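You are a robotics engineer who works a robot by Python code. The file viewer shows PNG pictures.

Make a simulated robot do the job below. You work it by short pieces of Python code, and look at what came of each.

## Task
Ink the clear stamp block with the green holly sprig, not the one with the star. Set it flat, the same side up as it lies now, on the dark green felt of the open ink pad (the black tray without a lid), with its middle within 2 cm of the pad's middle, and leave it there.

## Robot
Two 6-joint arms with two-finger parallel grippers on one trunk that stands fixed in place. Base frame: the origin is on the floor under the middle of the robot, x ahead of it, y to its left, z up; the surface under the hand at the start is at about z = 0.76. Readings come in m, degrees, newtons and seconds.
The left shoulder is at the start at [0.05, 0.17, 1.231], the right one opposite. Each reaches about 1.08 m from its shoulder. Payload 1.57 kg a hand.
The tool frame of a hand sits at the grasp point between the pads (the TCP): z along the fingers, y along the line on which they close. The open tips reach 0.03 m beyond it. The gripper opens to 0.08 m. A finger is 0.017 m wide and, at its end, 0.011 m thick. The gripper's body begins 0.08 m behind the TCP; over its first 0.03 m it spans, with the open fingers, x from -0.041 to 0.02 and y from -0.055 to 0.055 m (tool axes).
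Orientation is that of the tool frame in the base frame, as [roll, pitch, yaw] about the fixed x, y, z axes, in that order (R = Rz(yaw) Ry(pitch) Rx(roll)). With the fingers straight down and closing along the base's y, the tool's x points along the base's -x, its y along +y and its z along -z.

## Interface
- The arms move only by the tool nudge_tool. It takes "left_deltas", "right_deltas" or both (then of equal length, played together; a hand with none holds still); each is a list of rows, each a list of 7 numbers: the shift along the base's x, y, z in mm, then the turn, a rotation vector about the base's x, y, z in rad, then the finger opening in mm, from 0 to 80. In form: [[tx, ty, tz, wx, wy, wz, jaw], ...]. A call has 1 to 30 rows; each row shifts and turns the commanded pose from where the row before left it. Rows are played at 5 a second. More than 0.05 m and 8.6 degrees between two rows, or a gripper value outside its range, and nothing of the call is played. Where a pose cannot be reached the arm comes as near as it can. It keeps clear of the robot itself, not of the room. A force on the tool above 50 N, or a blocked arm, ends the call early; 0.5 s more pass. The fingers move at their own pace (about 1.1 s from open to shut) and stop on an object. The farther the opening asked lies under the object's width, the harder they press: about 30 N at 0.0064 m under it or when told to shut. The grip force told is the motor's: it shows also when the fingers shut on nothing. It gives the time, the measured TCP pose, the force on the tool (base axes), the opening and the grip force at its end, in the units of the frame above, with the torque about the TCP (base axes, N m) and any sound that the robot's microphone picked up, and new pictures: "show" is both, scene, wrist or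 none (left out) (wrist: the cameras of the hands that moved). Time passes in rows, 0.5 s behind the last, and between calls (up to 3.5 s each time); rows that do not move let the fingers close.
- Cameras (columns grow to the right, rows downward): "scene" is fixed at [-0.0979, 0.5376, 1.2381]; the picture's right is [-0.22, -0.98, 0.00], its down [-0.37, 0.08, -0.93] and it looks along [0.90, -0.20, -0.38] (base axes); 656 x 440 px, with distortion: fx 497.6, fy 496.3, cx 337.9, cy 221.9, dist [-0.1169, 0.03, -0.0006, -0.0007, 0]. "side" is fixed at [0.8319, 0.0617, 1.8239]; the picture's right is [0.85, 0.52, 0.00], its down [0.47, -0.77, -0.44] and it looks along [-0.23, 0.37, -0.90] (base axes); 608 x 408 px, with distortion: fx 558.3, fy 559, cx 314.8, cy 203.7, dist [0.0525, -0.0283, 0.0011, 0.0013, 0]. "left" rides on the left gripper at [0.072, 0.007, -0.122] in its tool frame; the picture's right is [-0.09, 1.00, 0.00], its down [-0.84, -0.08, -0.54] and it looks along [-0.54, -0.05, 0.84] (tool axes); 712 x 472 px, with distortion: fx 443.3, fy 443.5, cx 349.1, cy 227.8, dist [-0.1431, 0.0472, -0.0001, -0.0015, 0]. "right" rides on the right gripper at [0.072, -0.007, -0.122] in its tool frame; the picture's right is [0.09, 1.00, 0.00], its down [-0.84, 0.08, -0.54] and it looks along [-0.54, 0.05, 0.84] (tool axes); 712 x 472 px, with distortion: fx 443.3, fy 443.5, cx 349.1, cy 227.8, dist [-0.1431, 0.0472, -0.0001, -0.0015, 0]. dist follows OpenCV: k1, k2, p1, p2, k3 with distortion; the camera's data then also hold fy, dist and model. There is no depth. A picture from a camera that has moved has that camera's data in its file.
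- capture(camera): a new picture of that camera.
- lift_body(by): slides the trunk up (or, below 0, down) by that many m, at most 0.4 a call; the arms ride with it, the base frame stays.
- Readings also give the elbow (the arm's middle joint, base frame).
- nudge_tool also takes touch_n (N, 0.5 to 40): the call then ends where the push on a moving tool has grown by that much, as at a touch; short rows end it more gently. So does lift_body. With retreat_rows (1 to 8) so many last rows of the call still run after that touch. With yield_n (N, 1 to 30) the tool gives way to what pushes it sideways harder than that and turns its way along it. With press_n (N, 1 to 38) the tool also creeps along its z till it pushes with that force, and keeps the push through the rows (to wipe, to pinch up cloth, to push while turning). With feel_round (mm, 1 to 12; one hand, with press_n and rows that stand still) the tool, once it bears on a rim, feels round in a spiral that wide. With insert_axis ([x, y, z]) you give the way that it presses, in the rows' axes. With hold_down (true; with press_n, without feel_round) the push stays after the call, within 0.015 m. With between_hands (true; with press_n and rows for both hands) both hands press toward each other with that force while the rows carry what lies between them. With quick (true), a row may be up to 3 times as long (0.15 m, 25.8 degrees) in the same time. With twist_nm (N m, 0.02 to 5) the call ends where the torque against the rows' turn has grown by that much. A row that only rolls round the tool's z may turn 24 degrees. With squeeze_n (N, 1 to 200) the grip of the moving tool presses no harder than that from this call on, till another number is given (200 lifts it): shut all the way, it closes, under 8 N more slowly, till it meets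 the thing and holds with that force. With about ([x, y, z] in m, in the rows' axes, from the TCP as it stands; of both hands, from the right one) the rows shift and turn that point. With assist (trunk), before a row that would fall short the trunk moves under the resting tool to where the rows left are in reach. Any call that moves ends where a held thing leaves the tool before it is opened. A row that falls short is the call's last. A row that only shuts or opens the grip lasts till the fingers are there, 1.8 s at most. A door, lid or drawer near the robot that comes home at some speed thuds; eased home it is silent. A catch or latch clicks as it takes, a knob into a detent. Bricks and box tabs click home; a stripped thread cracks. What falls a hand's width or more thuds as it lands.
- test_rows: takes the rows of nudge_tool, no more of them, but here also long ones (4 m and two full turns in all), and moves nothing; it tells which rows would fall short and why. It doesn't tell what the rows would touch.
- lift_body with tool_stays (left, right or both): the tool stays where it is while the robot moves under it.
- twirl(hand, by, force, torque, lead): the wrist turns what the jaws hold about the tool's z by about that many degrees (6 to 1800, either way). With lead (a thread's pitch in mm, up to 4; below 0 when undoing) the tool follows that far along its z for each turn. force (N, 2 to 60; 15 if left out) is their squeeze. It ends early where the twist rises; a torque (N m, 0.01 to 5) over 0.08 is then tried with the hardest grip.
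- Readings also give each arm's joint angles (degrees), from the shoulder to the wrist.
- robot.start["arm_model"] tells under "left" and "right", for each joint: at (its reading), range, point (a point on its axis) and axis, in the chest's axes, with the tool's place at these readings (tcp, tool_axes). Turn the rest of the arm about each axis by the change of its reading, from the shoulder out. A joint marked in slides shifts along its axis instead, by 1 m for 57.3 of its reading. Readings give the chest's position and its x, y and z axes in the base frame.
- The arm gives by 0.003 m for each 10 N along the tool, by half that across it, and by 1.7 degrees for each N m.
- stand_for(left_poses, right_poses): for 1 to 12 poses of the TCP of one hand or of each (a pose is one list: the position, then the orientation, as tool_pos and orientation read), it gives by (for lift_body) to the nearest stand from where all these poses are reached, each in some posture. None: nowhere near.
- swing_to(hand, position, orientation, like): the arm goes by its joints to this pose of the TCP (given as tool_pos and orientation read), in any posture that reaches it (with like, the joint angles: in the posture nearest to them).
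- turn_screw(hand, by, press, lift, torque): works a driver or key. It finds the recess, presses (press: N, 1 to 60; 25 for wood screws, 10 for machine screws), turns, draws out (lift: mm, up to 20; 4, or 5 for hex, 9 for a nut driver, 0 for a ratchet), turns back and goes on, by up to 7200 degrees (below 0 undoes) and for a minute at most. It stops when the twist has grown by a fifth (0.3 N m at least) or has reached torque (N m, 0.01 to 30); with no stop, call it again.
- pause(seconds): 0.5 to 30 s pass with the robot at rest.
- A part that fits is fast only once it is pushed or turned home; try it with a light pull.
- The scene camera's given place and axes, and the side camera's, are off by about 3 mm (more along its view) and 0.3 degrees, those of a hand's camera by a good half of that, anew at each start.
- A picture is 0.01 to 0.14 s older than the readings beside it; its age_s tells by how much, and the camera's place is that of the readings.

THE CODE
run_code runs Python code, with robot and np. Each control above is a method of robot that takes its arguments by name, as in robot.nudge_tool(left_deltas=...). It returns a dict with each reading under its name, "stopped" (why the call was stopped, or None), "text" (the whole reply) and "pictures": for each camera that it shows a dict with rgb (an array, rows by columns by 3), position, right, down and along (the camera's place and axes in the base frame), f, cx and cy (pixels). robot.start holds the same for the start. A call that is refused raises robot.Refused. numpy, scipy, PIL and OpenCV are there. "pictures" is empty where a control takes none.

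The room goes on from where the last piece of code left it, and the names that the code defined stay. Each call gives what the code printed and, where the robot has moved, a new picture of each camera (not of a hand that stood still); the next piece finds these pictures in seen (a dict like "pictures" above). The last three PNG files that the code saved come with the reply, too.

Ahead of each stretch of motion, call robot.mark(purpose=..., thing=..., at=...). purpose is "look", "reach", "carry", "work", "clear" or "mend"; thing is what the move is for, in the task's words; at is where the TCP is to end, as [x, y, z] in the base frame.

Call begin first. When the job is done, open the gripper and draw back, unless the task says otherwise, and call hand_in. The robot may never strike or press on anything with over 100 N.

Request:
begin()

```text
The code runs in /workdir/runs/start0.
time: 0.0
left_tool_pos: [0.5078, 0.17, 1.0103]
left_orientation: [-180.0, 0.0, 180.0]
left_ft_force: [-0.2, -0.4, -0.2]
left_ft_torque: [-0.04, 0.02, 0.0]
left_gripper_width: 0.0799
left_grip_force: 0.1
left_joint angles: [0.0, 0.0, 1.7, 1.7, 0.0, -90.0, 0.0]
left_elbow: [0.4067, 0.1729, 1.2279]
right_tool_pos: [0.7931, -0.171, 1.0099]
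right_orientation: [-180.0, 0.0, -180.0]
right_ft_force: [0.1, -0.4, 0.3]
right_ft_torque: [0.0, -0.03, 0.02]
right_gripper_width: 0.0801
right_grip_force: 0.0
right_joint angles: [0.0, 0.0, 8.5, 11.1, 0.0, -90.0, 0.0]
right_elbow: [0.694, -0.1677, 1.2309]
trunk travel left (down, up): [-0.736, 0.234]
chest position: [0.0011, -0.0002, 1.2299]
chest axes: [[1.0, 0.0, -0.0005], [0.0, 1.0, 0.0], [0.0005, 0.0, 1.0]]
at 0 s; pictures: scene, right, left, side
```

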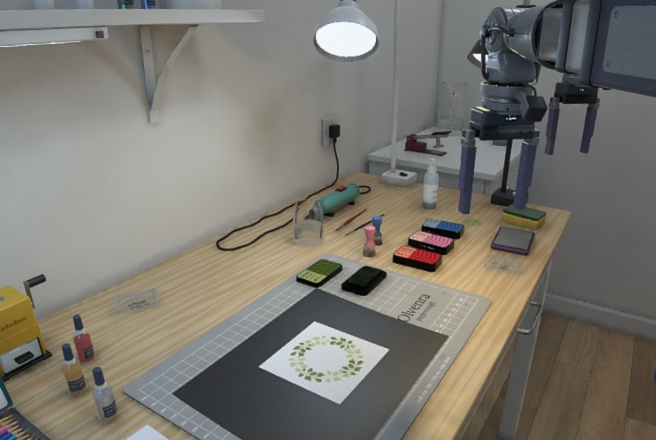

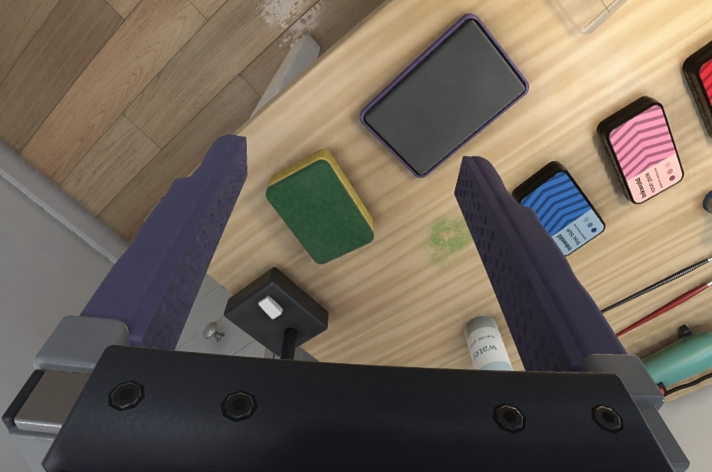

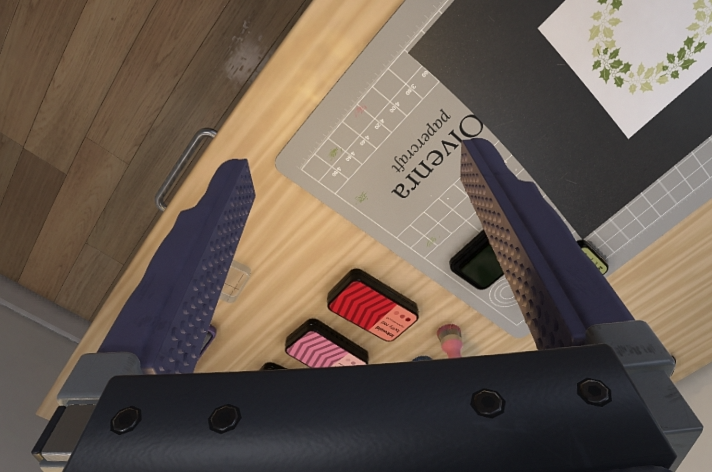

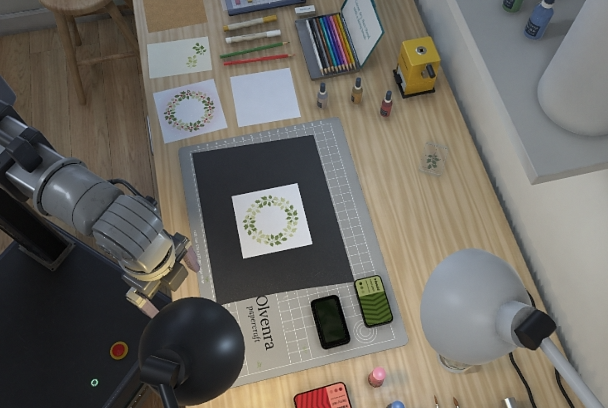

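```python
import cv2
from PIL import Image
P=robot.start['pictures']
print(robot.start.keys())
for k,p in P.items(): print(k,{a:(b if a!='rgb' else b.shape) for a,b in p.items()})
def crop(p,x0,y0,x1,y1,s,name):
    im=Image.fromarray(np.asarray(p['rgb'],dtype=np.uint8)).crop((x0,y0,x1,y1)).resize(((x1-x0)*s,(y1-y0)*s),Image.BICUBIC); im.save(name)
crop(P['side'],400,125,470,195,12,'a.png')
crop(P['scene'],100,270,180,330,12,'b.png')
crop(P['side'],295,265,405,365,8,'c.png')
print(robot.start['arm_model'])
```

```text
dict_keys(['stopped', 'text', 'time', 'left_tool_pos', 'left_orientation', 'left_ft_force', 'left_ft_torque', 'left_gripper_width', 'left_grip_force', 'left_joint angles', 'left_elbow', 'right_tool_pos', 'right_orientation', 'right_ft_force', 'right_ft_torque', 'right_gripper_width', 'right_grip_force', 'right_joint angles', 'right_elbow', 'trunk travel left (down, up)', 'chest position', 'chest axes', 'pictures', 'arm_model'])
scene {'position': array([-0.0979,  0.5376,  1.2381]), 'right': array([-0.2187, -0.9758,  0.    ]), 'down': array([-0.3698,  0.0829, -0.9254]), 'along': array([ 0.903 , -0.2024, -0.379 ]), 'f': 497.6, 'cx': 337.9, 'cy': 221.9, 'fy': 496.3, 'dist': array([-0.1169,  0.03  , -0.0006, -0.0007,  0.    ]), 'model': 'radial', 'age_s': 0.118, 'rgb': (440, 656, 3)}
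right {'position': array([ 0.7207, -0.1766,  1.1307]), 'right': array([-9.200e-02,  9.958e-01,  5.000e-04]), 'down': array([0.8378, 0.0772, 0.5405]), 'along': array([ 0.5382,  0.0501, -0.8413]), 'f': 443.3, 'cx': 349.1, 'cy': 227.8, 'fy': 443.5, 'dist': array([-1.431e-01,  4.720e-02, -1.000e-04, -1.500e-03,  0.000e+00]), 'model': 'radial', 'age_s': 0.024, 'rgb': (472, 712, 3)}
left {'position': array([0.4373, 0.1766, 1.1321]), 'right': array([ 9.080e-02,  9.958e-01, -2.000e-04]), 'down': array([ 0.8375, -0.0763,  0.5411]), 'along': array([ 0.5388, -0.0494, -0.841 ]), 'f': 443.3, 'cx': 349.1, 'cy': 227.8, 'fy': 443.5, 'dist': array([-1.431e-01,  4.720e-02, -1.000e-04, -1.500e-03,  0.000e+00]), 'model': 'radial', 'age_s': 0.047, 'rgb': (472, 712, 3)}
side {'position': array([0.8319, 0.0617, 1.8239]), 'right': array([0.8518, 0.5239, 0.    ]), 'down': array([ 0.4714, -0.7664, -0.4363]), 'along': array([-0.2286,  0.3716, -0.8998]), 'f': 558.3, 'cx': 314.8, 'cy': 203.7, 'fy': 559.0, 'dist': array([ 0.0525, -0.0283,  0.0011,  0.0013,  0.    ]), 'model': 'radial', 'age_s': 0.087, 'rgb': (408, 608, 3)}
{'left': {'at': [0.0, 0.0, 1.68, 1.68, 0.0, -90.0, 0.0], 'range': [[-107.0, 107.0], [0.0, 0.0], [0.0, 14.0], [0.0, 14.0], [-164.0, 164.0], [-115.0, 115.0], [-172.0, 172.0]], 'point': [[0.0494, 0.17, -0.1093], [0.0493, 0.17, 0.0007], [0.3587, 0.17, 0.0009], [0.408, 0.17, 0.0009], [0.408, 0.17, 0.0009], [0.508, 0.17, 0.001], [0.508, 0.17, -0.064]], 'axis': [[-0.0005, 0.0, 1.0], [0.0, 0.0, 0.0], [1.0, 0.0, 0.0006], [1.0, 0.0, 0.0006], [-1.0, 0.0, -0.0006], [0.0, -1.0, -0.0001], [-0.0005, -0.0001, 1.0]], 'slides': [False, False, True, True, False, False, False], 'tcp': [0.5081, 0.17, -0.219], 'tool_axes': [[-1.0, 0.0, -0.0005], [0.0, 1.0, 0.0001], [0.0005, 0.0001, -1.0]]}, 'right': {'at':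 [0.0, 0.0, 8.49, 11.13, 0.0, -90.0, 0.0], 'range': [[-107.0, 107.0], [0.0, 0.0], [0.0, 14.0], [0.0, 14.0], [-164.0, 164.0], [-115.0, 115.0], [-172.0, 172.0]], 'point': [[0.0494, -0.17, -0.1093], [0.0493, -0.17, 0.0007], [0.4776, -0.17, 0.0009], [0.6919, -0.17, 0.0011], [0.6919, -0.17, 0.0011], [0.7919, -0.17, 0.0011], [0.7919, -0.17, -0.0639]], 'axis': [[0.0005, 0.0, -1.0], [0.0, 0.0, 0.0], [1.0, 0.0, 0.0006], [1.0, 0.0, 0.0006], [1.0, 0.0, 0.0006], [0.0, -1.0, 0.0], [0.0005, 0.0, -1.0]], 'slides': [False, False, True, True, False, False, False], 'tcp': [0.792, -0.17, -0.2189], 'tool_axes': [[-1.0, 0.0001, -0.0005], [0.0001, 1.0, 0.0], [0.0005, 0.0, -1.0]]}}
at 0 s; pictures: a.png, b.png, c.png
```

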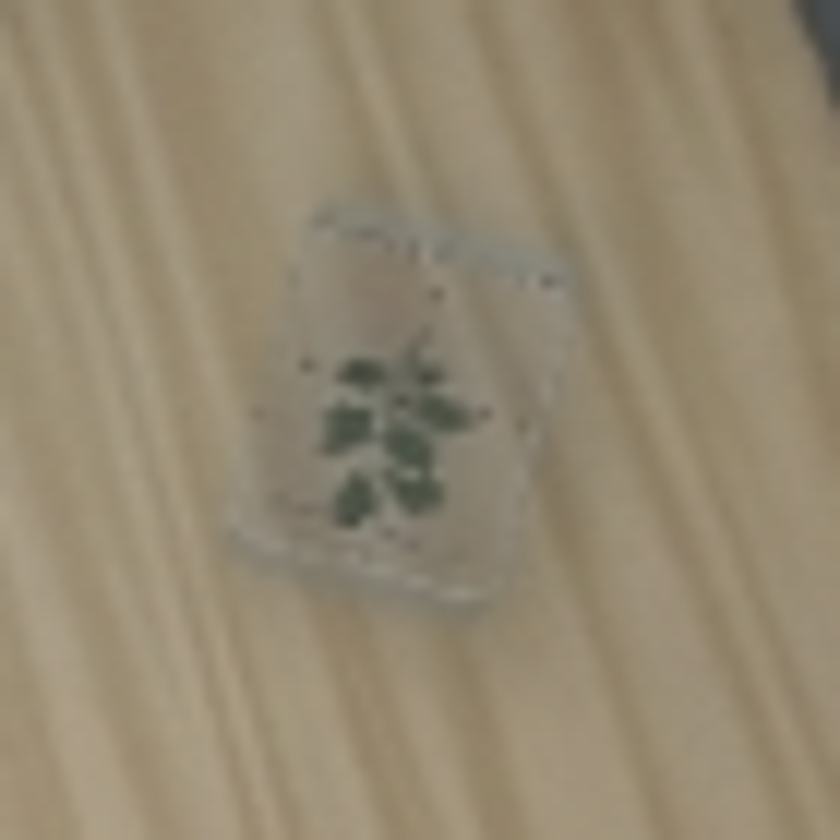

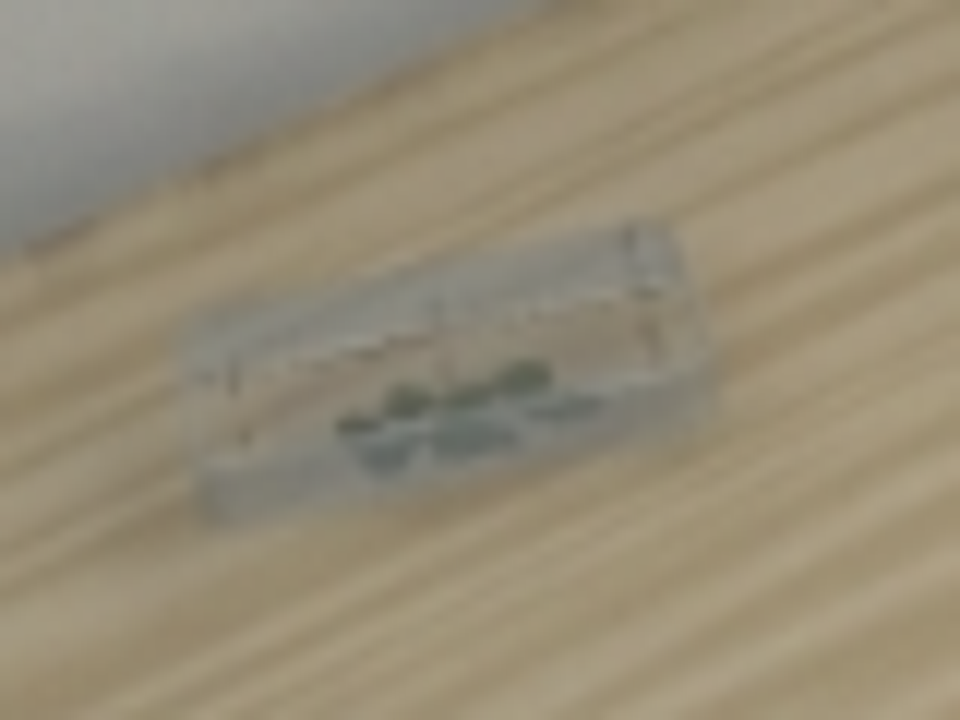

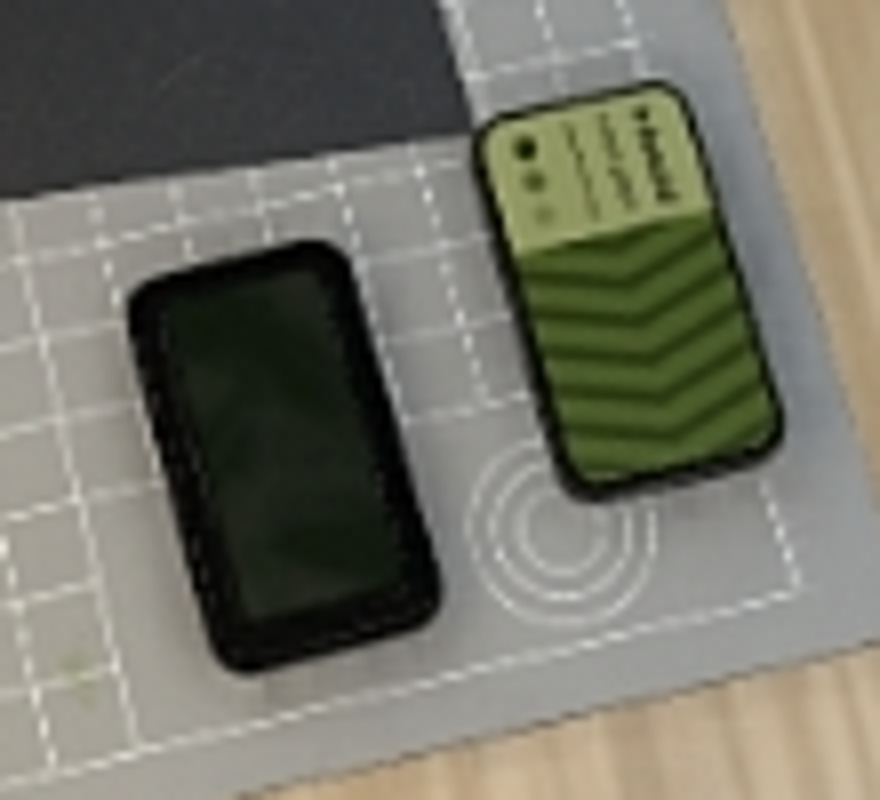

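```python
def ray(p,u,v):
    K=np.array([[p['f'],0,p['cx']],[0,p['fy'],p['cy']],[0,0,1]])
    x,y=cv2.undistortPointsIter(np.array([[[u,v]]],float),K,np.array(p['dist'],float),None,None,(3,100,1e-9))[0,0]
    d=np.array(p['right'])*x+np.array(p['down'])*y+np.array(p['along'])
    return np.array(p['position']),d/np.linalg.norm(d)
def onz(p,u,v,z):
    o,d=ray(p,u,v); return o+d*(z-o[2])/d[2]
def tri(*obs):
    A=np.zeros((3,3));b=np.zeros(3);R=[]
    for p,u,v in obs:
        o,d=ray(p,u,v);M=np.eye(3)-np.outer(d,d);A+=M;b+=M@o;R.append((o,M))
    X=np.linalg.solve(A,b);return X,[round(float(np.linalg.norm(M@(X-o))),4) for o,M in R]
def proj(p,X):
    X=np.atleast_2d(X)-np.array(p['position'])
    c=np.stack([X@p['right'],X@p['down'],X@p['along']],1)
    K=np.array([[p['f'],0,p['cx']],[0,p['fy'],p['cy']],[0,0,1]])
    return cv2.projectPoints(c,np.zeros(3),np.zeros(3),K,np.array(p['dist'],float))[0][:,0]
np.set_printoptions(precision=4,suppress=True)
def cp(x0,y0,s,u,v): return x0+u/s-.5,y0+v/s-.5
S,C=P['side'],P['scene']
for uv in [(320,200),(580,262),(495,600),(228,528)]:
    print('side',onz(S,*cp(400,125,12,*uv),0.775))
for uv in [(178,320),(665,215),(715,365),(200,475)]:
    print('scene',onz(C,*cp(100,270,12,*uv),0.775))
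for uv in [(120,280),(345,230),(450,620),(222,682)]:
    print('pad',onz(S,*cp(295,265,8,*uv),0.775))
crop(C,285,245,405,305,8,'a.png')
crop(C,470,215,550,285,10,'b.png')
crop(P['left'],430,210,630,320,5,'c.png')
r=robot.test_rows(left_deltas=[[170,350,-200,0,0,0,80]]);print(r)
```

```text
side [0.6941 0.7534 0.775 ]
side [0.7403 0.7661 0.775 ]
side [0.7581 0.6947 0.775 ]
side [0.7112 0.6831 0.775 ]
scene [0.7434 0.7686 0.775 ]
scene [0.7623 0.6975 0.775 ]
scene [0.7136 0.6849 0.775 ]
scene [0.6961 0.7571 0.775 ]
pad [0.6639 0.3152 0.775 ]
pad [0.7037 0.3543 0.775 ]
pad [0.7716 0.287  0.775 ]
pad [0.7339 0.2471 0.775 ]
{'stopped': None, 'text': "left hand would fall short: row 1 (row 1: the arm can't take that pose from this posture; short by 0.435 m and 0.0 degrees; the last pose is in reach with the trunk moved by -0.2 m; with assist the robot looks for a place from which the rows are in reach)", 'left hand would fall short': "row 1 (row 1: the arm can't take that pose from this posture; short by 0.435 m and 0.0 degrees; the last pose is in reach with the trunk moved by -0.2 m; with assist the robot looks for a place from which the rows are in reach)", 'pictures': {}}
at 0 s; pictures: scene, side, a.png, b.png, c.png
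```

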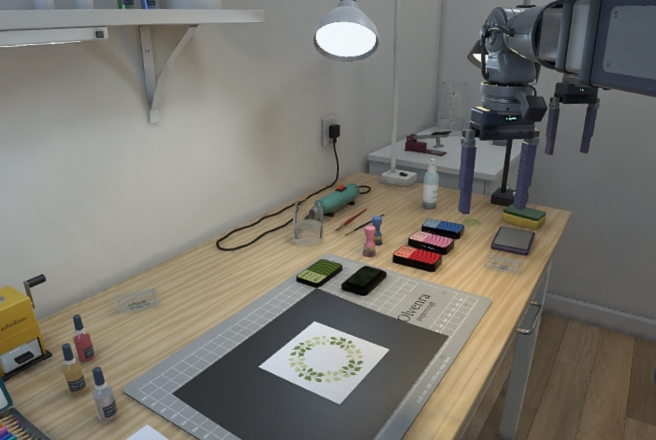

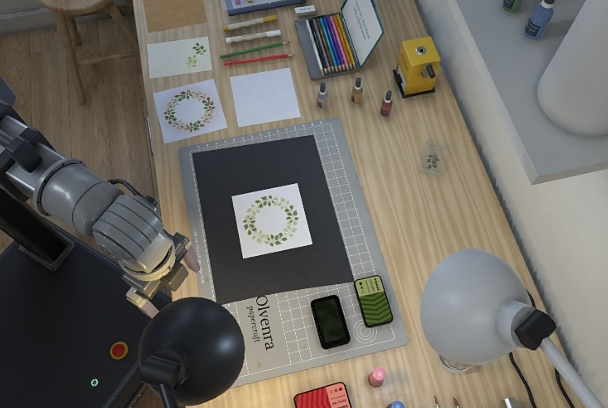

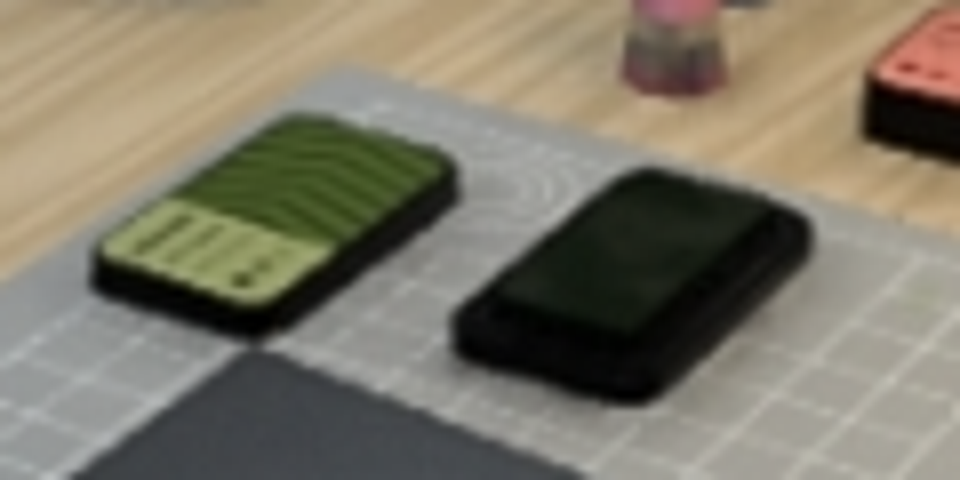

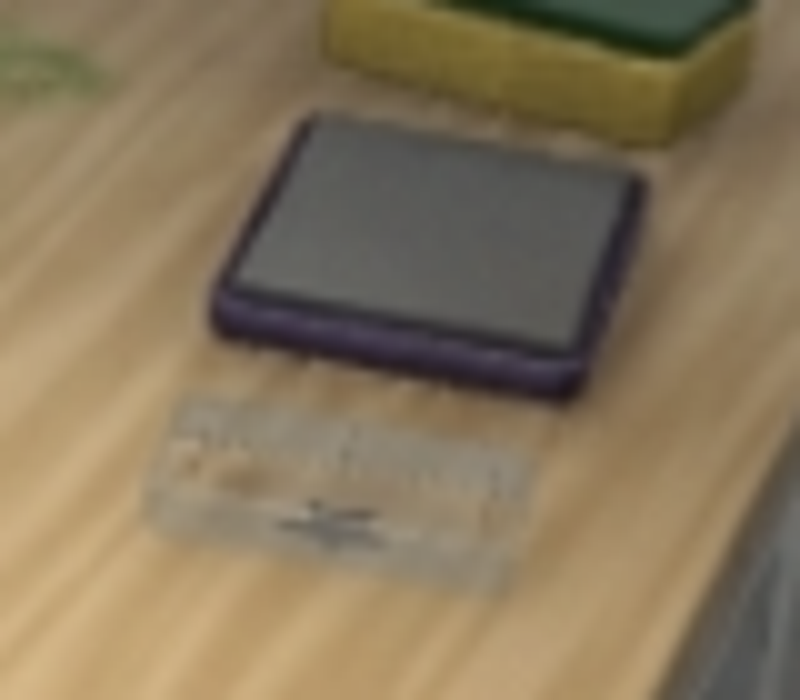

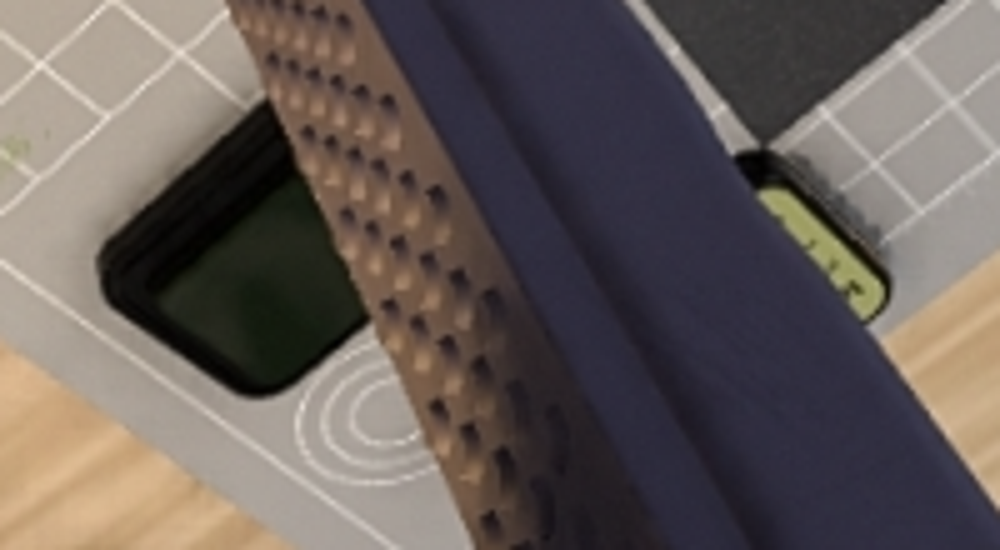

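```python
L,Rr=P['left'],P['right']
print('white lamp',tri((S,478,308),(C,346,40)))
print('black lamp',tri((S,192,352),(C,500,55)))
print('shelf corner',tri((S,532,184),(C,263,11)))
print('paper corners')
for a,b in [((233,195),(341,405)),((298,183),(259,366)),((313,243),(315,322)),((244,258),(389,349))]:
    print(tri((S,*a),(C,*b)))
print('w left', tri((S,313,243),(C,315,322),(L,629,138)), tri((S,244,258),(C,389,349),(L,538,28)))
print('edge')
for p,uv in [(L,(312,0)),(L,(38,412)),(Rr,(390,0)),(Rr,(240,130)),(C,(571,211)),(C,(462,438)),(C,(358,172)),(C,(40,320))]:
    print(onz(p,*uv,0.76))
print('black lamp base',onz(Rr,277,312,0.78),'sponge',onz(Rr,320,212,0.79),'bottle',onz(C,430,205,0.76))
print('felt')
fs=[(162,298),(318,262),(400,575),(245,620)]
fc=[(632,332),(497,292),(645,178),(775,205)]
for a,b in zip(fs,fc): print(tri((S,*cp(295,265,8,*a)),(C,*cp(285,245,8,*b))))
print('block')
for a,b in zip([(320,200),(580,262),(495,600),(228,528)],[(200,475),(178,320),(665,215),(715,365)]): print(tri((S,*cp(400,125,12,*a)),(C,*cp(100,270,12,*b))))
print('handle',tri((L,205,133),(C,528,332)),tri((L,160,205),(C,541,305)))
```

```text
white lamp (array([0.898 , 0.3001, 1.2056]), [0.0022, 0.0022])
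black lamp (array([0.652 , 0.0981, 1.1914]), [0.0026, 0.0026])
shelf corner (array([0.886 , 0.4539, 1.2559]), [0.0054, 0.0054])
paper corners
(array([0.4026, 0.4237, 0.763 ]), [0.0026, 0.0026])
(array([0.506 , 0.5223, 0.764 ]), [0.0003, 0.0003])
(array([0.6056, 0.4209, 0.763 ]), [0.0012, 0.0012])
(array([0.5045, 0.3213, 0.7636]), [0.0003, 0.0003])
w left (array([0.6028, 0.4218, 0.7629]), [0.0031, 0.0022, 0.0038]) (array([0.5016, 0.3221, 0.7638]), [0.003, 0.0015, 0.0037])
edge
[0.465  0.1454 0.76  ]
[ 0.9666 -0.3496  0.76  ]
[ 0.7476 -0.1422  0.76  ]
[ 0.8646 -0.2597  0.76  ]
[ 0.9778 -0.3616  0.76  ]
[0.3116 0.2871 0.76  ]
[1.4599 0.1191 0.76  ]
[0.7091 0.8944 0.76  ]
black lamp base [ 1.0599 -0.2233  0.78  ] sponge [ 0.9243 -0.1837  0.79  ] bottle [1.1064 0.0054 0.76  ]
felt
(array([0.6757, 0.3156, 0.7807]), [0.0002, 0.0002])
(array([0.7026, 0.342 , 0.7802]), [0.0007, 0.0007])
(array([0.7568, 0.2897, 0.7768]), [0.0003, 0.0003])
(array([0.7319, 0.2625, 0.7785]), [0.0012, 0.0012])
block
(array([0.6941, 0.7552, 0.7752]), [0.0016, 0.0016])
(array([0.7404, 0.7669, 0.776 ]), [0.0012, 0.0012])
(array([0.7583, 0.6956, 0.7763]), [0.0014, 0.0014])
(array([0.7113, 0.6837, 0.7758]), [0.0009, 0.0009])
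handle (array([0.5889, 0.0079, 0.6861]), [0.0001, 0.0001]) (array([ 0.6694, -0.0713,  0.6869]), [0.002, 0.002])
at 0 s; pictures: none, as the robot has not moved
```

```python
def onplane(p,u,v,s):
    o,d=ray(p,u,v); return o+d*(s-o[0]-o[1])/(d[0]+d[1])
for uv in [(50,316),(150,272),(250,222),(330,184)]: 
    X=onz(C,*uv,0.76);print('back edge',X,X[0]+X[1])
for uv in [(425,20),(470,135),(510,235)]: 
    X=onz(S,*uv,0.76);print('back edge',X,X[0]+X[1])
for uv in [(446,0),(532,184),(606,170)]: 
    X=onz(S,*uv,1.256);print('shelf',X,X[0]+X[1])
print('bracket foot',onplane(C,154,122,1.61),onplane(C,154,122,1.65))
print('bracket tip',[onplane(C,195,28,s) for s in (1.38,1.42)])
print('shelf under',onplane(C,263,22,1.34),onplane(C,0,22,1.34))
print('bar',[onplane(C,107,40,s) for s in (1.36,1.4,1.5)],[onplane(C,0,47,s) for s in (1.36,1.4,1.5)])
crop(C,0,0,280,140,4,'a.png'); crop(C,440,0,656,230,4,'b.png'); crop(S,0,100,260,408,3,'c.png')
for z in (0.79,0.87,1.01,1.09,1.17,1.2): print(z,proj(C,[0.726,0.725,z]))
for dz in (-10,-30,-50,-80):
    print(dz,robot.test_rows(left_deltas=[[0,0,dz,0,0,0,80]])['text'])
print(robot.test_rows(left_deltas=[[218,555,0,0,0,np.radians(104),80]],right_deltas=[[-170,0,0,0,0,0,80]])['text'])
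print(robot.stand_for(left_poses=[[0.726,0.725,0.793,180,0,-76]]))
```

```text
back edge [0.7198 0.8801 0.76  ] 1.5998947749068315
back edge [0.859  0.7201 0.76  ] 1.5790825294677242
back edge [1.0894 0.5005 0.76  ] 1.5898428767971855
back edge [1.3517 0.2379 0.76  ] 1.5896035341068402
back edge [0.5289 1.0795 0.76  ] 1.6083479421507905
back edge [0.7681 0.8288 0.76  ] 1.596821880605396
back edge [0.9391 0.6499 0.76  ] 1.589083610905484
shelf [0.6783 0.6514 1.256 ] 1.329713376081124
shelf [0.8854 0.4473 1.256 ] 1.3327532620931075
shelf [0.9498 0.5082 1.256 ] 1.457995855792631
bracket foot [0.9289 0.6811 1.0552] [0.964  0.686  1.0489]
bracket tip [array([0.8006, 0.5794, 1.2318]), array([0.8388, 0.5812, 1.2315])]
shelf under [0.8802 0.4598 1.2394] [0.5517 0.7883 1.2487]
bar [array([0.6652, 0.6948, 1.2206]), array([0.6984, 0.7016, 1.2198]), array([0.7813, 0.7187, 1.2179])] [array([0.5622, 0.7978, 1.2209]), array([0.5909, 0.8091, 1.2201]), array([0.6626, 0.8374, 1.2183])]
0.79 [[135.9031 291.4797]]
0.87 [[128.5416 251.4535]]
1.01 [[115.2168 174.0975]]
1.09 [[107.4535 125.5721]]
1.17 [[99.6673 73.8791]]
1.2 [[96.7543 53.6847]]
-10 left hand would fall short: row 1 (row 1: the arm can't take that pose from this posture; short by 0.01 m and 0.0 degrees; no clear posture reaches the last pose from here; with assist the robot looks for a place from which the rows are in reach)
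-30 left hand would fall short: row 1 (row 1: the arm can't take that pose from this posture; short by 0.03 m and 0.0 degrees; no clear posture reaches the last pose from here; with assist the robot looks for a place from which the rows are in reach)
-50 left hand would fall short: row 1 (row 1: the arm can't take that pose from this posture; short by 0.049 m and 0.0 degrees; the last pose is in reach with the trunk moved by -0.05 m; with assist the robot looks for a place from which the rows are in reach)
-80 left hand would fall short: row 1 (row 1: the arm can't take that pose from this posture; short by 0.079 m and 0.0 degrees; no clear posture reaches the last pose from here; with assist the robot looks for a place from which the rows are in reach)
every row is in reach
{'stopped': None, 'text': 'by: None', 'by': None, 'pictures': {}}
at 0 s; pictures: scene, side, a.png, b.png, c.png
```

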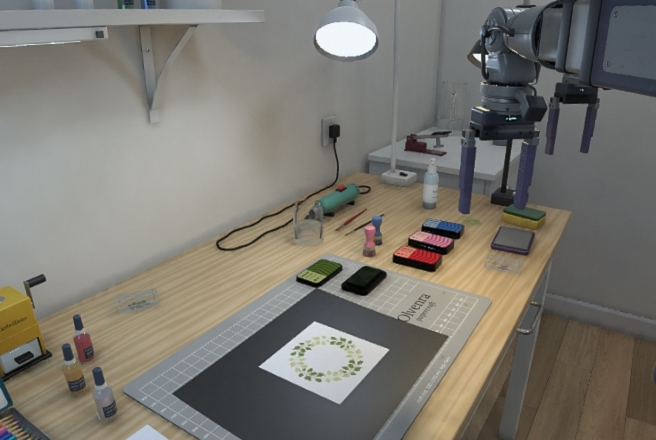

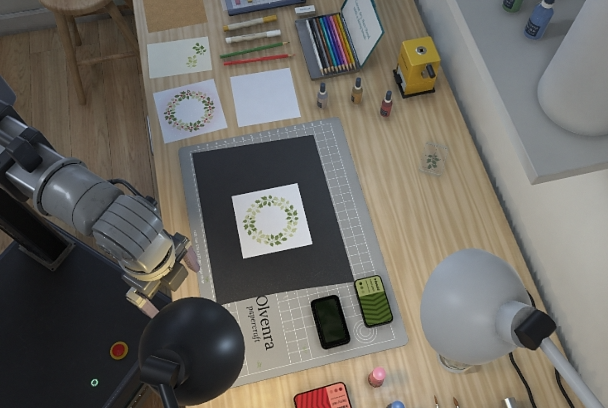

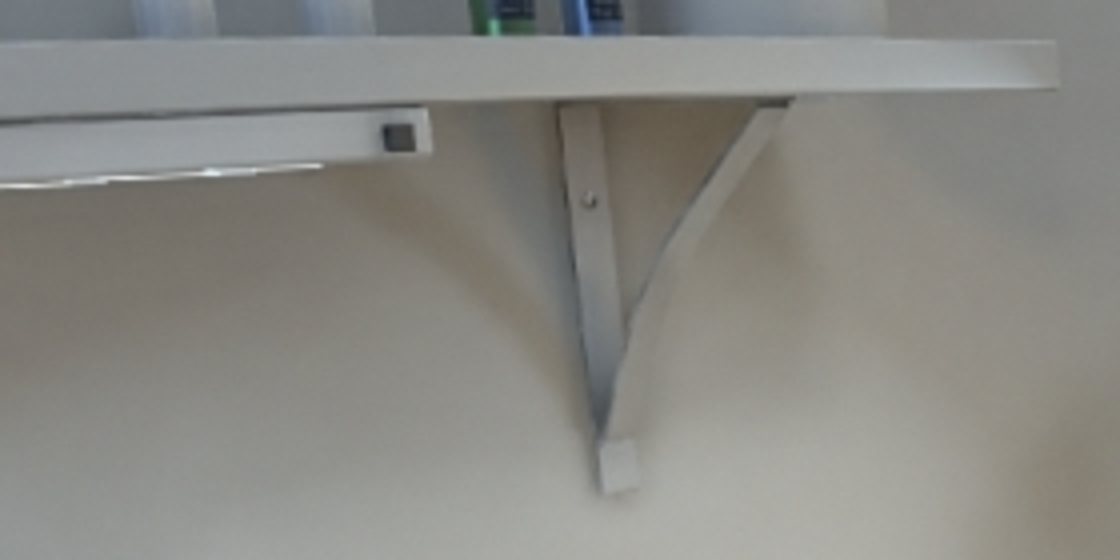

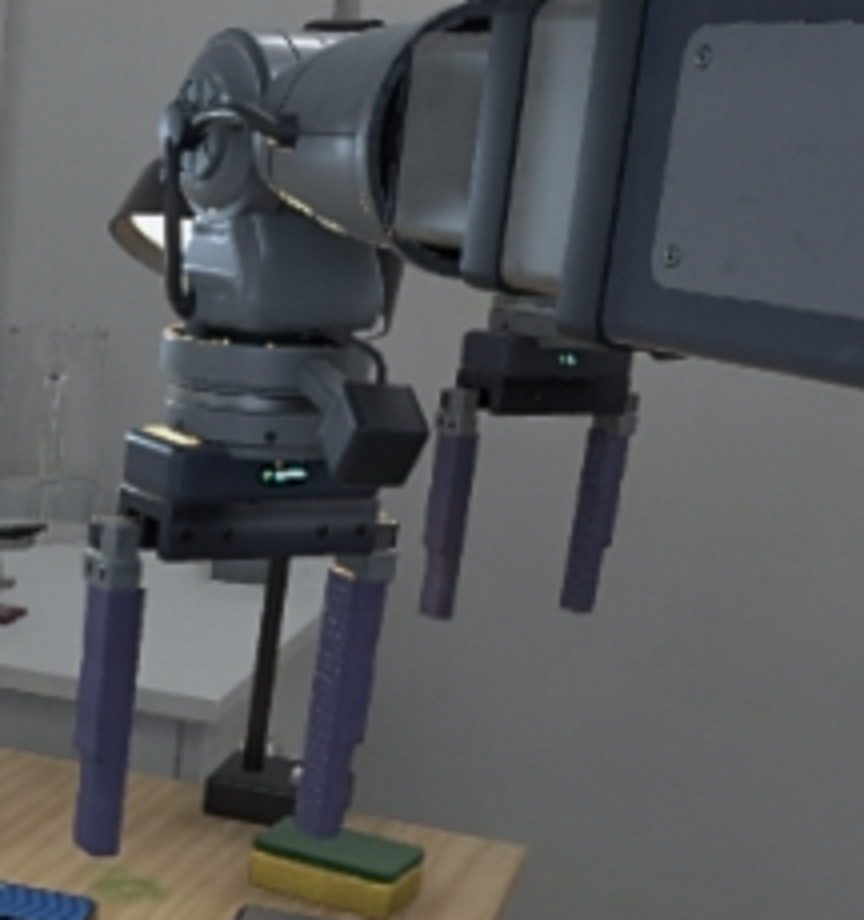

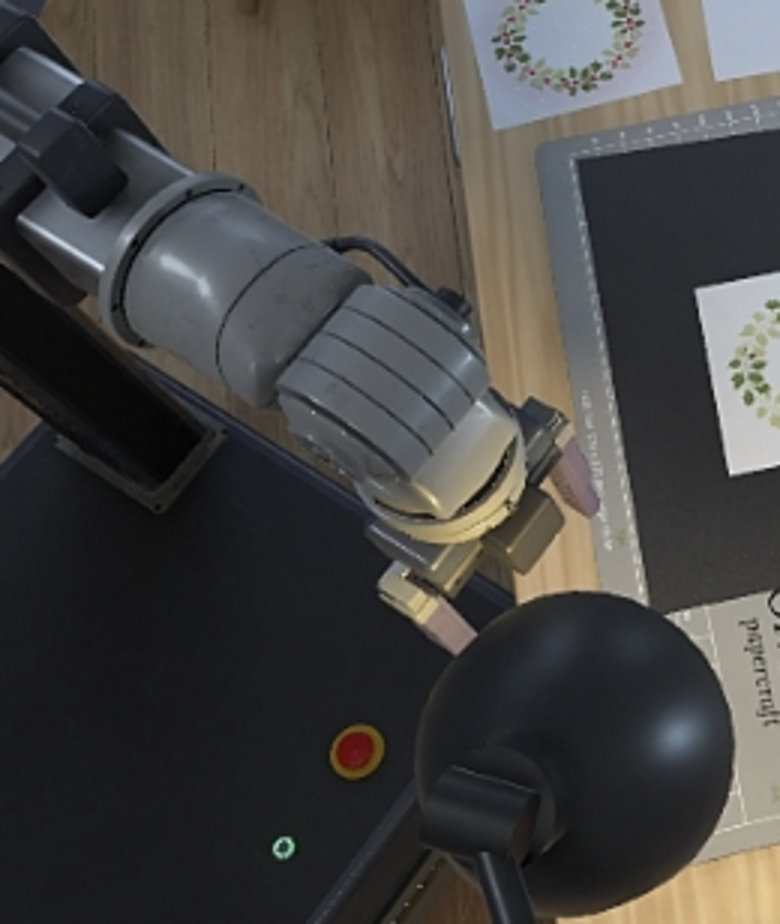

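```python
print(robot.stand_for(left_poses=[[0.726,0.725,0.81,180,0,-76]])['text'])
from scipy.spatial.transform import Rotation as Rot
def ease(n):
    t=np.linspace(0,1,n+1); return np.diff(3*t**2-2*t**3)
def rows(d,w,jaw,n):
    return [[*(np.array(d)*1000*e),*(np.array(w)*e),jaw] for e in ease(n)]
def rel(r,pos,yaw):
    d=np.array(pos)-np.array(r['left_tool_pos'])[:len(pos)]
    d=np.r_[d,0][:3]
    w=(Rot.from_euler('xyz',[180,0,yaw],degrees=True)*Rot.from_euler('xyz',r['left_orientation'],degrees=True).inv()).as_rotvec()
    return d,w
robot.mark(purpose='reach',thing='clear stamp block with the green holly sprig',at=[0.726,0.725,0.86])
r=robot.lift_body(by=-0.15);print(r['text'])
if r['stopped'] is None and r['left_tool_pos'][2]<0.875:
    d,w=rel(r,[0.726,0.725],-76)
    lr=rows(d,[0,0,w[2]],76,20); rr=rows([-0.17,0,0],[0,0,0],80,20)
    t=robot.test_rows(left_deltas=lr,right_deltas=rr)['text'];print(t)
    if t.startswith('every'):
        r=robot.nudge_tool(left_deltas=lr,right_deltas=rr);print(r['text'])
```

```text
by: None
time: 2.1
left_tool_pos: [0.5097, 0.1699, 0.8588]
left_orientation: [-180.0, -0.1, 180.0]
left_ft_force: [-0.2, -0.3, -0.2]
left_ft_torque: [0.0, 0.01, 0.01]
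left_gripper_width: 0.0799
left_grip_force: 0.1
left_joint angles: [0.0, 0.0, 1.7, 1.7, 0.0, -90.0, 0.0]
left_elbow: [0.4099, 0.1705, 1.0805]
right_tool_pos: [0.7928, -0.1691, 0.8597]
right_orientation: [-180.0, -0.1, -180.0]
right_ft_force: [0.8, -0.3, -0.1]
right_ft_torque: [-0.01, 0.0, 0.0]
right_gripper_width: 0.0801
right_grip_force: 0.0
right_joint angles: [0.0, 0.0, 8.5, 11.1, 0.0, -90.0, 0.0]
right_elbow: [0.691, -0.1727, 1.0799]
trunk travel left (down, up): [-0.586, 0.384]
chest position: [0.0009, -0.0005, 1.0801]
chest axes: [[1.0, 0.0, -0.0006], [0.0, 1.0, 0.0], [0.0006, 0.0, 1.0]]
every row is in reach
time: 6.8
left_tool_pos: [0.7245, 0.7249, 0.8584]
left_orientation: [-179.7, -0.2, -75.9]
left_ft_force: [-0.2, 0.3, 0.5]
left_ft_torque: [-0.01, 0.02, 0.0]
left_gripper_width: 0.0761
left_grip_force: 0.1
left_joint angles: [39.5, 0.0, 13.5, 13.5, 0.2, -89.8, 64.5]
left_elbow: [0.6466, 0.6596, 1.0792]
right_tool_pos: [0.6229, -0.1694, 0.8603]
right_orientation: [-179.9, -0.1, -180.0]
right_ft_force: [0.2, 0.7, -0.1]
right_ft_torque: [-0.02, -0.01, 0.0]
right_gripper_width: 0.0801
right_grip_force: 0.1
right_joint angles: [-0.1, 0.0, 3.7, 6.2, 0.0, -90.0, 0.1]
right_elbow: [0.5237, -0.168, 1.0798]
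left joints allow a turn about the tool's z of: [230.0, -100.0]
right joints allow a turn about the tool's z of: [170.0, -170.0]
trunk travel left (down, up): [-0.586, 0.384]
chest position: [0.0011, 0.0011, 1.0812]
chest axes: [[1.0, 0.0, -0.0006], [0.0, 1.0, -0.0008], [0.0006, 0.0008, 1.0]]
at 7 s; pictures: scene, right, left, side
```

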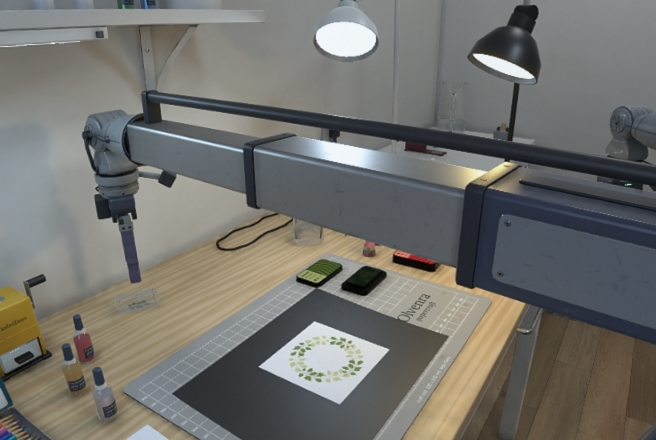

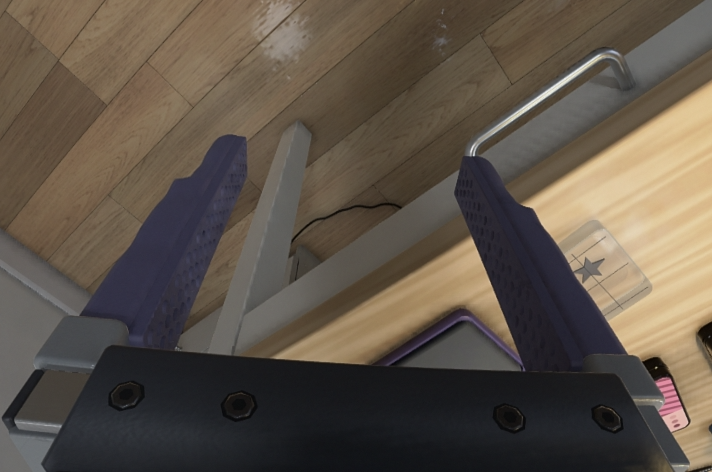

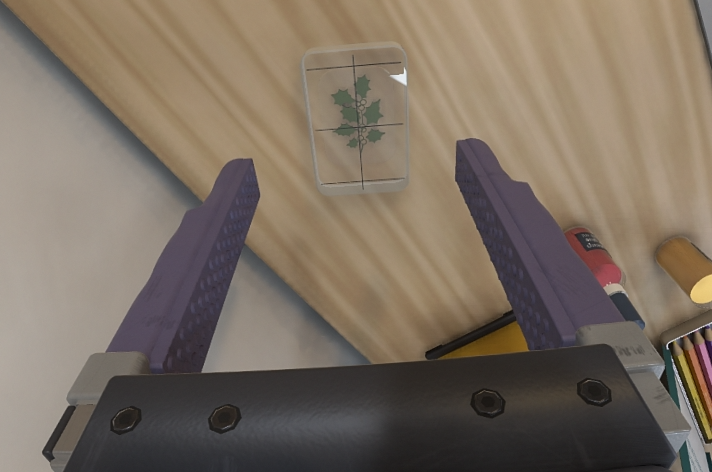

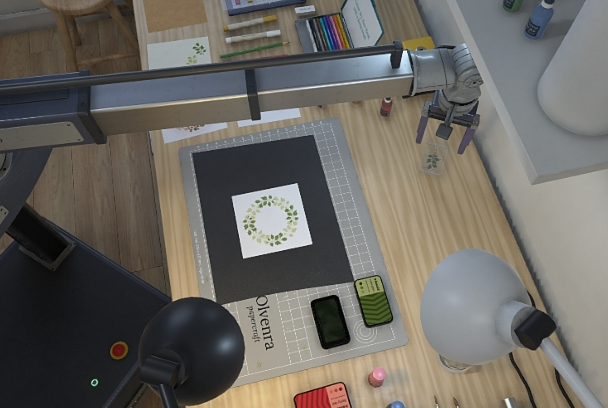

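```python
L1=seen['left'];print(L1['position'])
crop(L1,280,25,440,210,6,'a.png')
crop(seen['scene'],100,240,180,330,10,'b.png')
for z in (0.772,0.776):
    print(z,[onz(L1,*uv,z) for uv in [(359,127),(354,66),(362,180),(315,130),(404,124)]])
print(tri((L1,359,127),(C,*cp(100,270,12,442,345))))
print('holly',tri((L1,363,86),(S,*cp(400,125,12,355,500))),tri((L1,343,97),(S,*cp(400,125,12,417,492))),tri((L1,373,112),(S,*cp(400,125,12,345,427))))
print(onz(L1,363,86,0.76),onz(S,*cp(400,125,12,355,500),0.76),onz(C,*cp(100,270,12,567,408),0.76))
print(tri((L1,363,86),(C,*cp(100,270,12,567,408))),tri((L1,343,97),(C,*cp(100,270,12,525,378))),tri((L1,373,112),(C,*cp(100,270,12,470,438))))
```

```text
[0.7336 0.6539 0.9819]
0.772 [array([0.7185, 0.728 , 0.772 ]), array([0.7255, 0.6989, 0.772 ]), array([0.7122, 0.7566, 0.772 ]), array([0.7398, 0.7328, 0.772 ]), array([0.6968, 0.7229, 0.772 ])]
0.776 [array([0.7187, 0.7266, 0.776 ]), array([0.7256, 0.698 , 0.776 ]), array([0.7126, 0.7546, 0.776 ]), array([0.7397, 0.7313, 0.776 ]), array([0.6975, 0.7216, 0.776 ])]
(array([0.719, 0.725, 0.78 ]), [0.0001, 0.0001])
holly (array([0.7223, 0.7123, 0.7547]), [0.0036, 0.0036]) (array([0.7312, 0.7205, 0.7524]), [0.0034, 0.0034]) (array([0.7145, 0.724 , 0.7569]), [0.0031, 0.0031])
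[0.7191 0.7106 0.76  ] [0.7264 0.7092 0.76  ] [0.7312 0.711  0.76  ]
(array([0.7195, 0.7087, 0.7668]), [0.0001, 0.0001]) (array([0.7283, 0.7157, 0.7676]), [0.0001, 0.0001]) (array([0.7124, 0.7214, 0.7672]), [0.0005, 0.0005])
at 7 s; pictures: a.png, b.png
```

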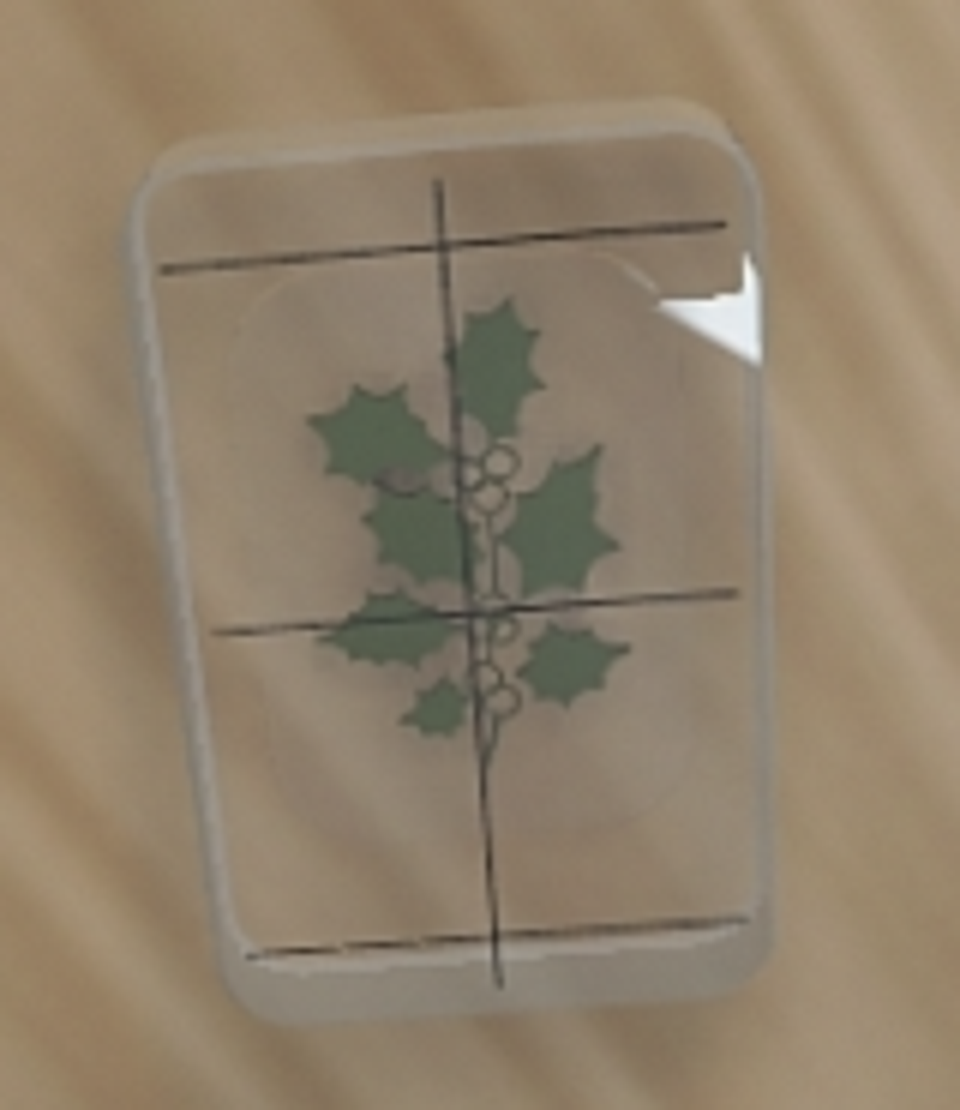

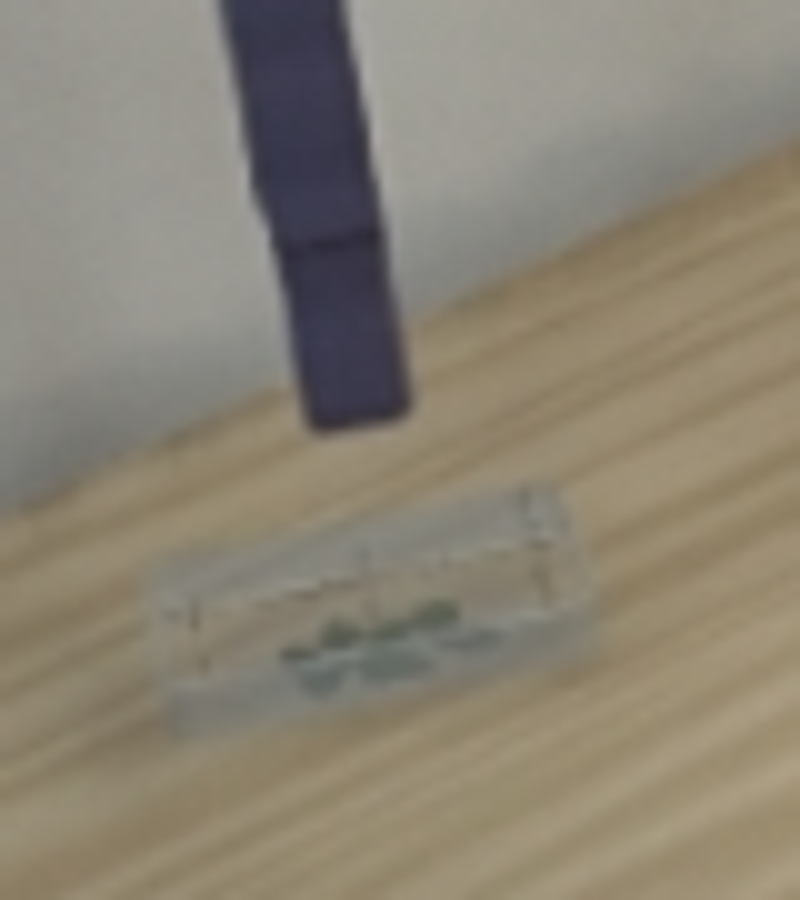

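```python
def tipsfig(p,r,box,s,name):
    R=Rot.from_euler('xyz',r['left_orientation'],degrees=True).as_matrix();T=np.array(r['left_tool_pos']);g=r['left_gripper_width']/2
    x0,y0,x1,y1=box
    im=np.array(Image.fromarray(np.asarray(p['rgb'],dtype=np.uint8)).crop(box).resize(((x1-x0)*s,(y1-y0)*s),Image.BICUBIC))
    for sg in(-1,1):
        X=np.array([[a,sg*b,0.03] for a,b in[(-.0085,g),(.0085,g),(.0085,g+.011),(-.0085,g+.011)]])@R.T+T
        uv=((proj(p,X)+.5-[x0,y0])*s).astype(np.int32);cv2.polylines(im,[uv],True,(255,0,0),1)
    Image.fromarray(im).save(name)
tipsfig(seen['side'],r,(400,100,490,190),10,'a.png')
tipsfig(seen['scene'],r,(100,240,180,330),10,'b.png')
tipsfig(L1,r,(190,20,540,230),3,'c.png')
```

```text
at 7 s; pictures: a.png, b.png, c.png
```

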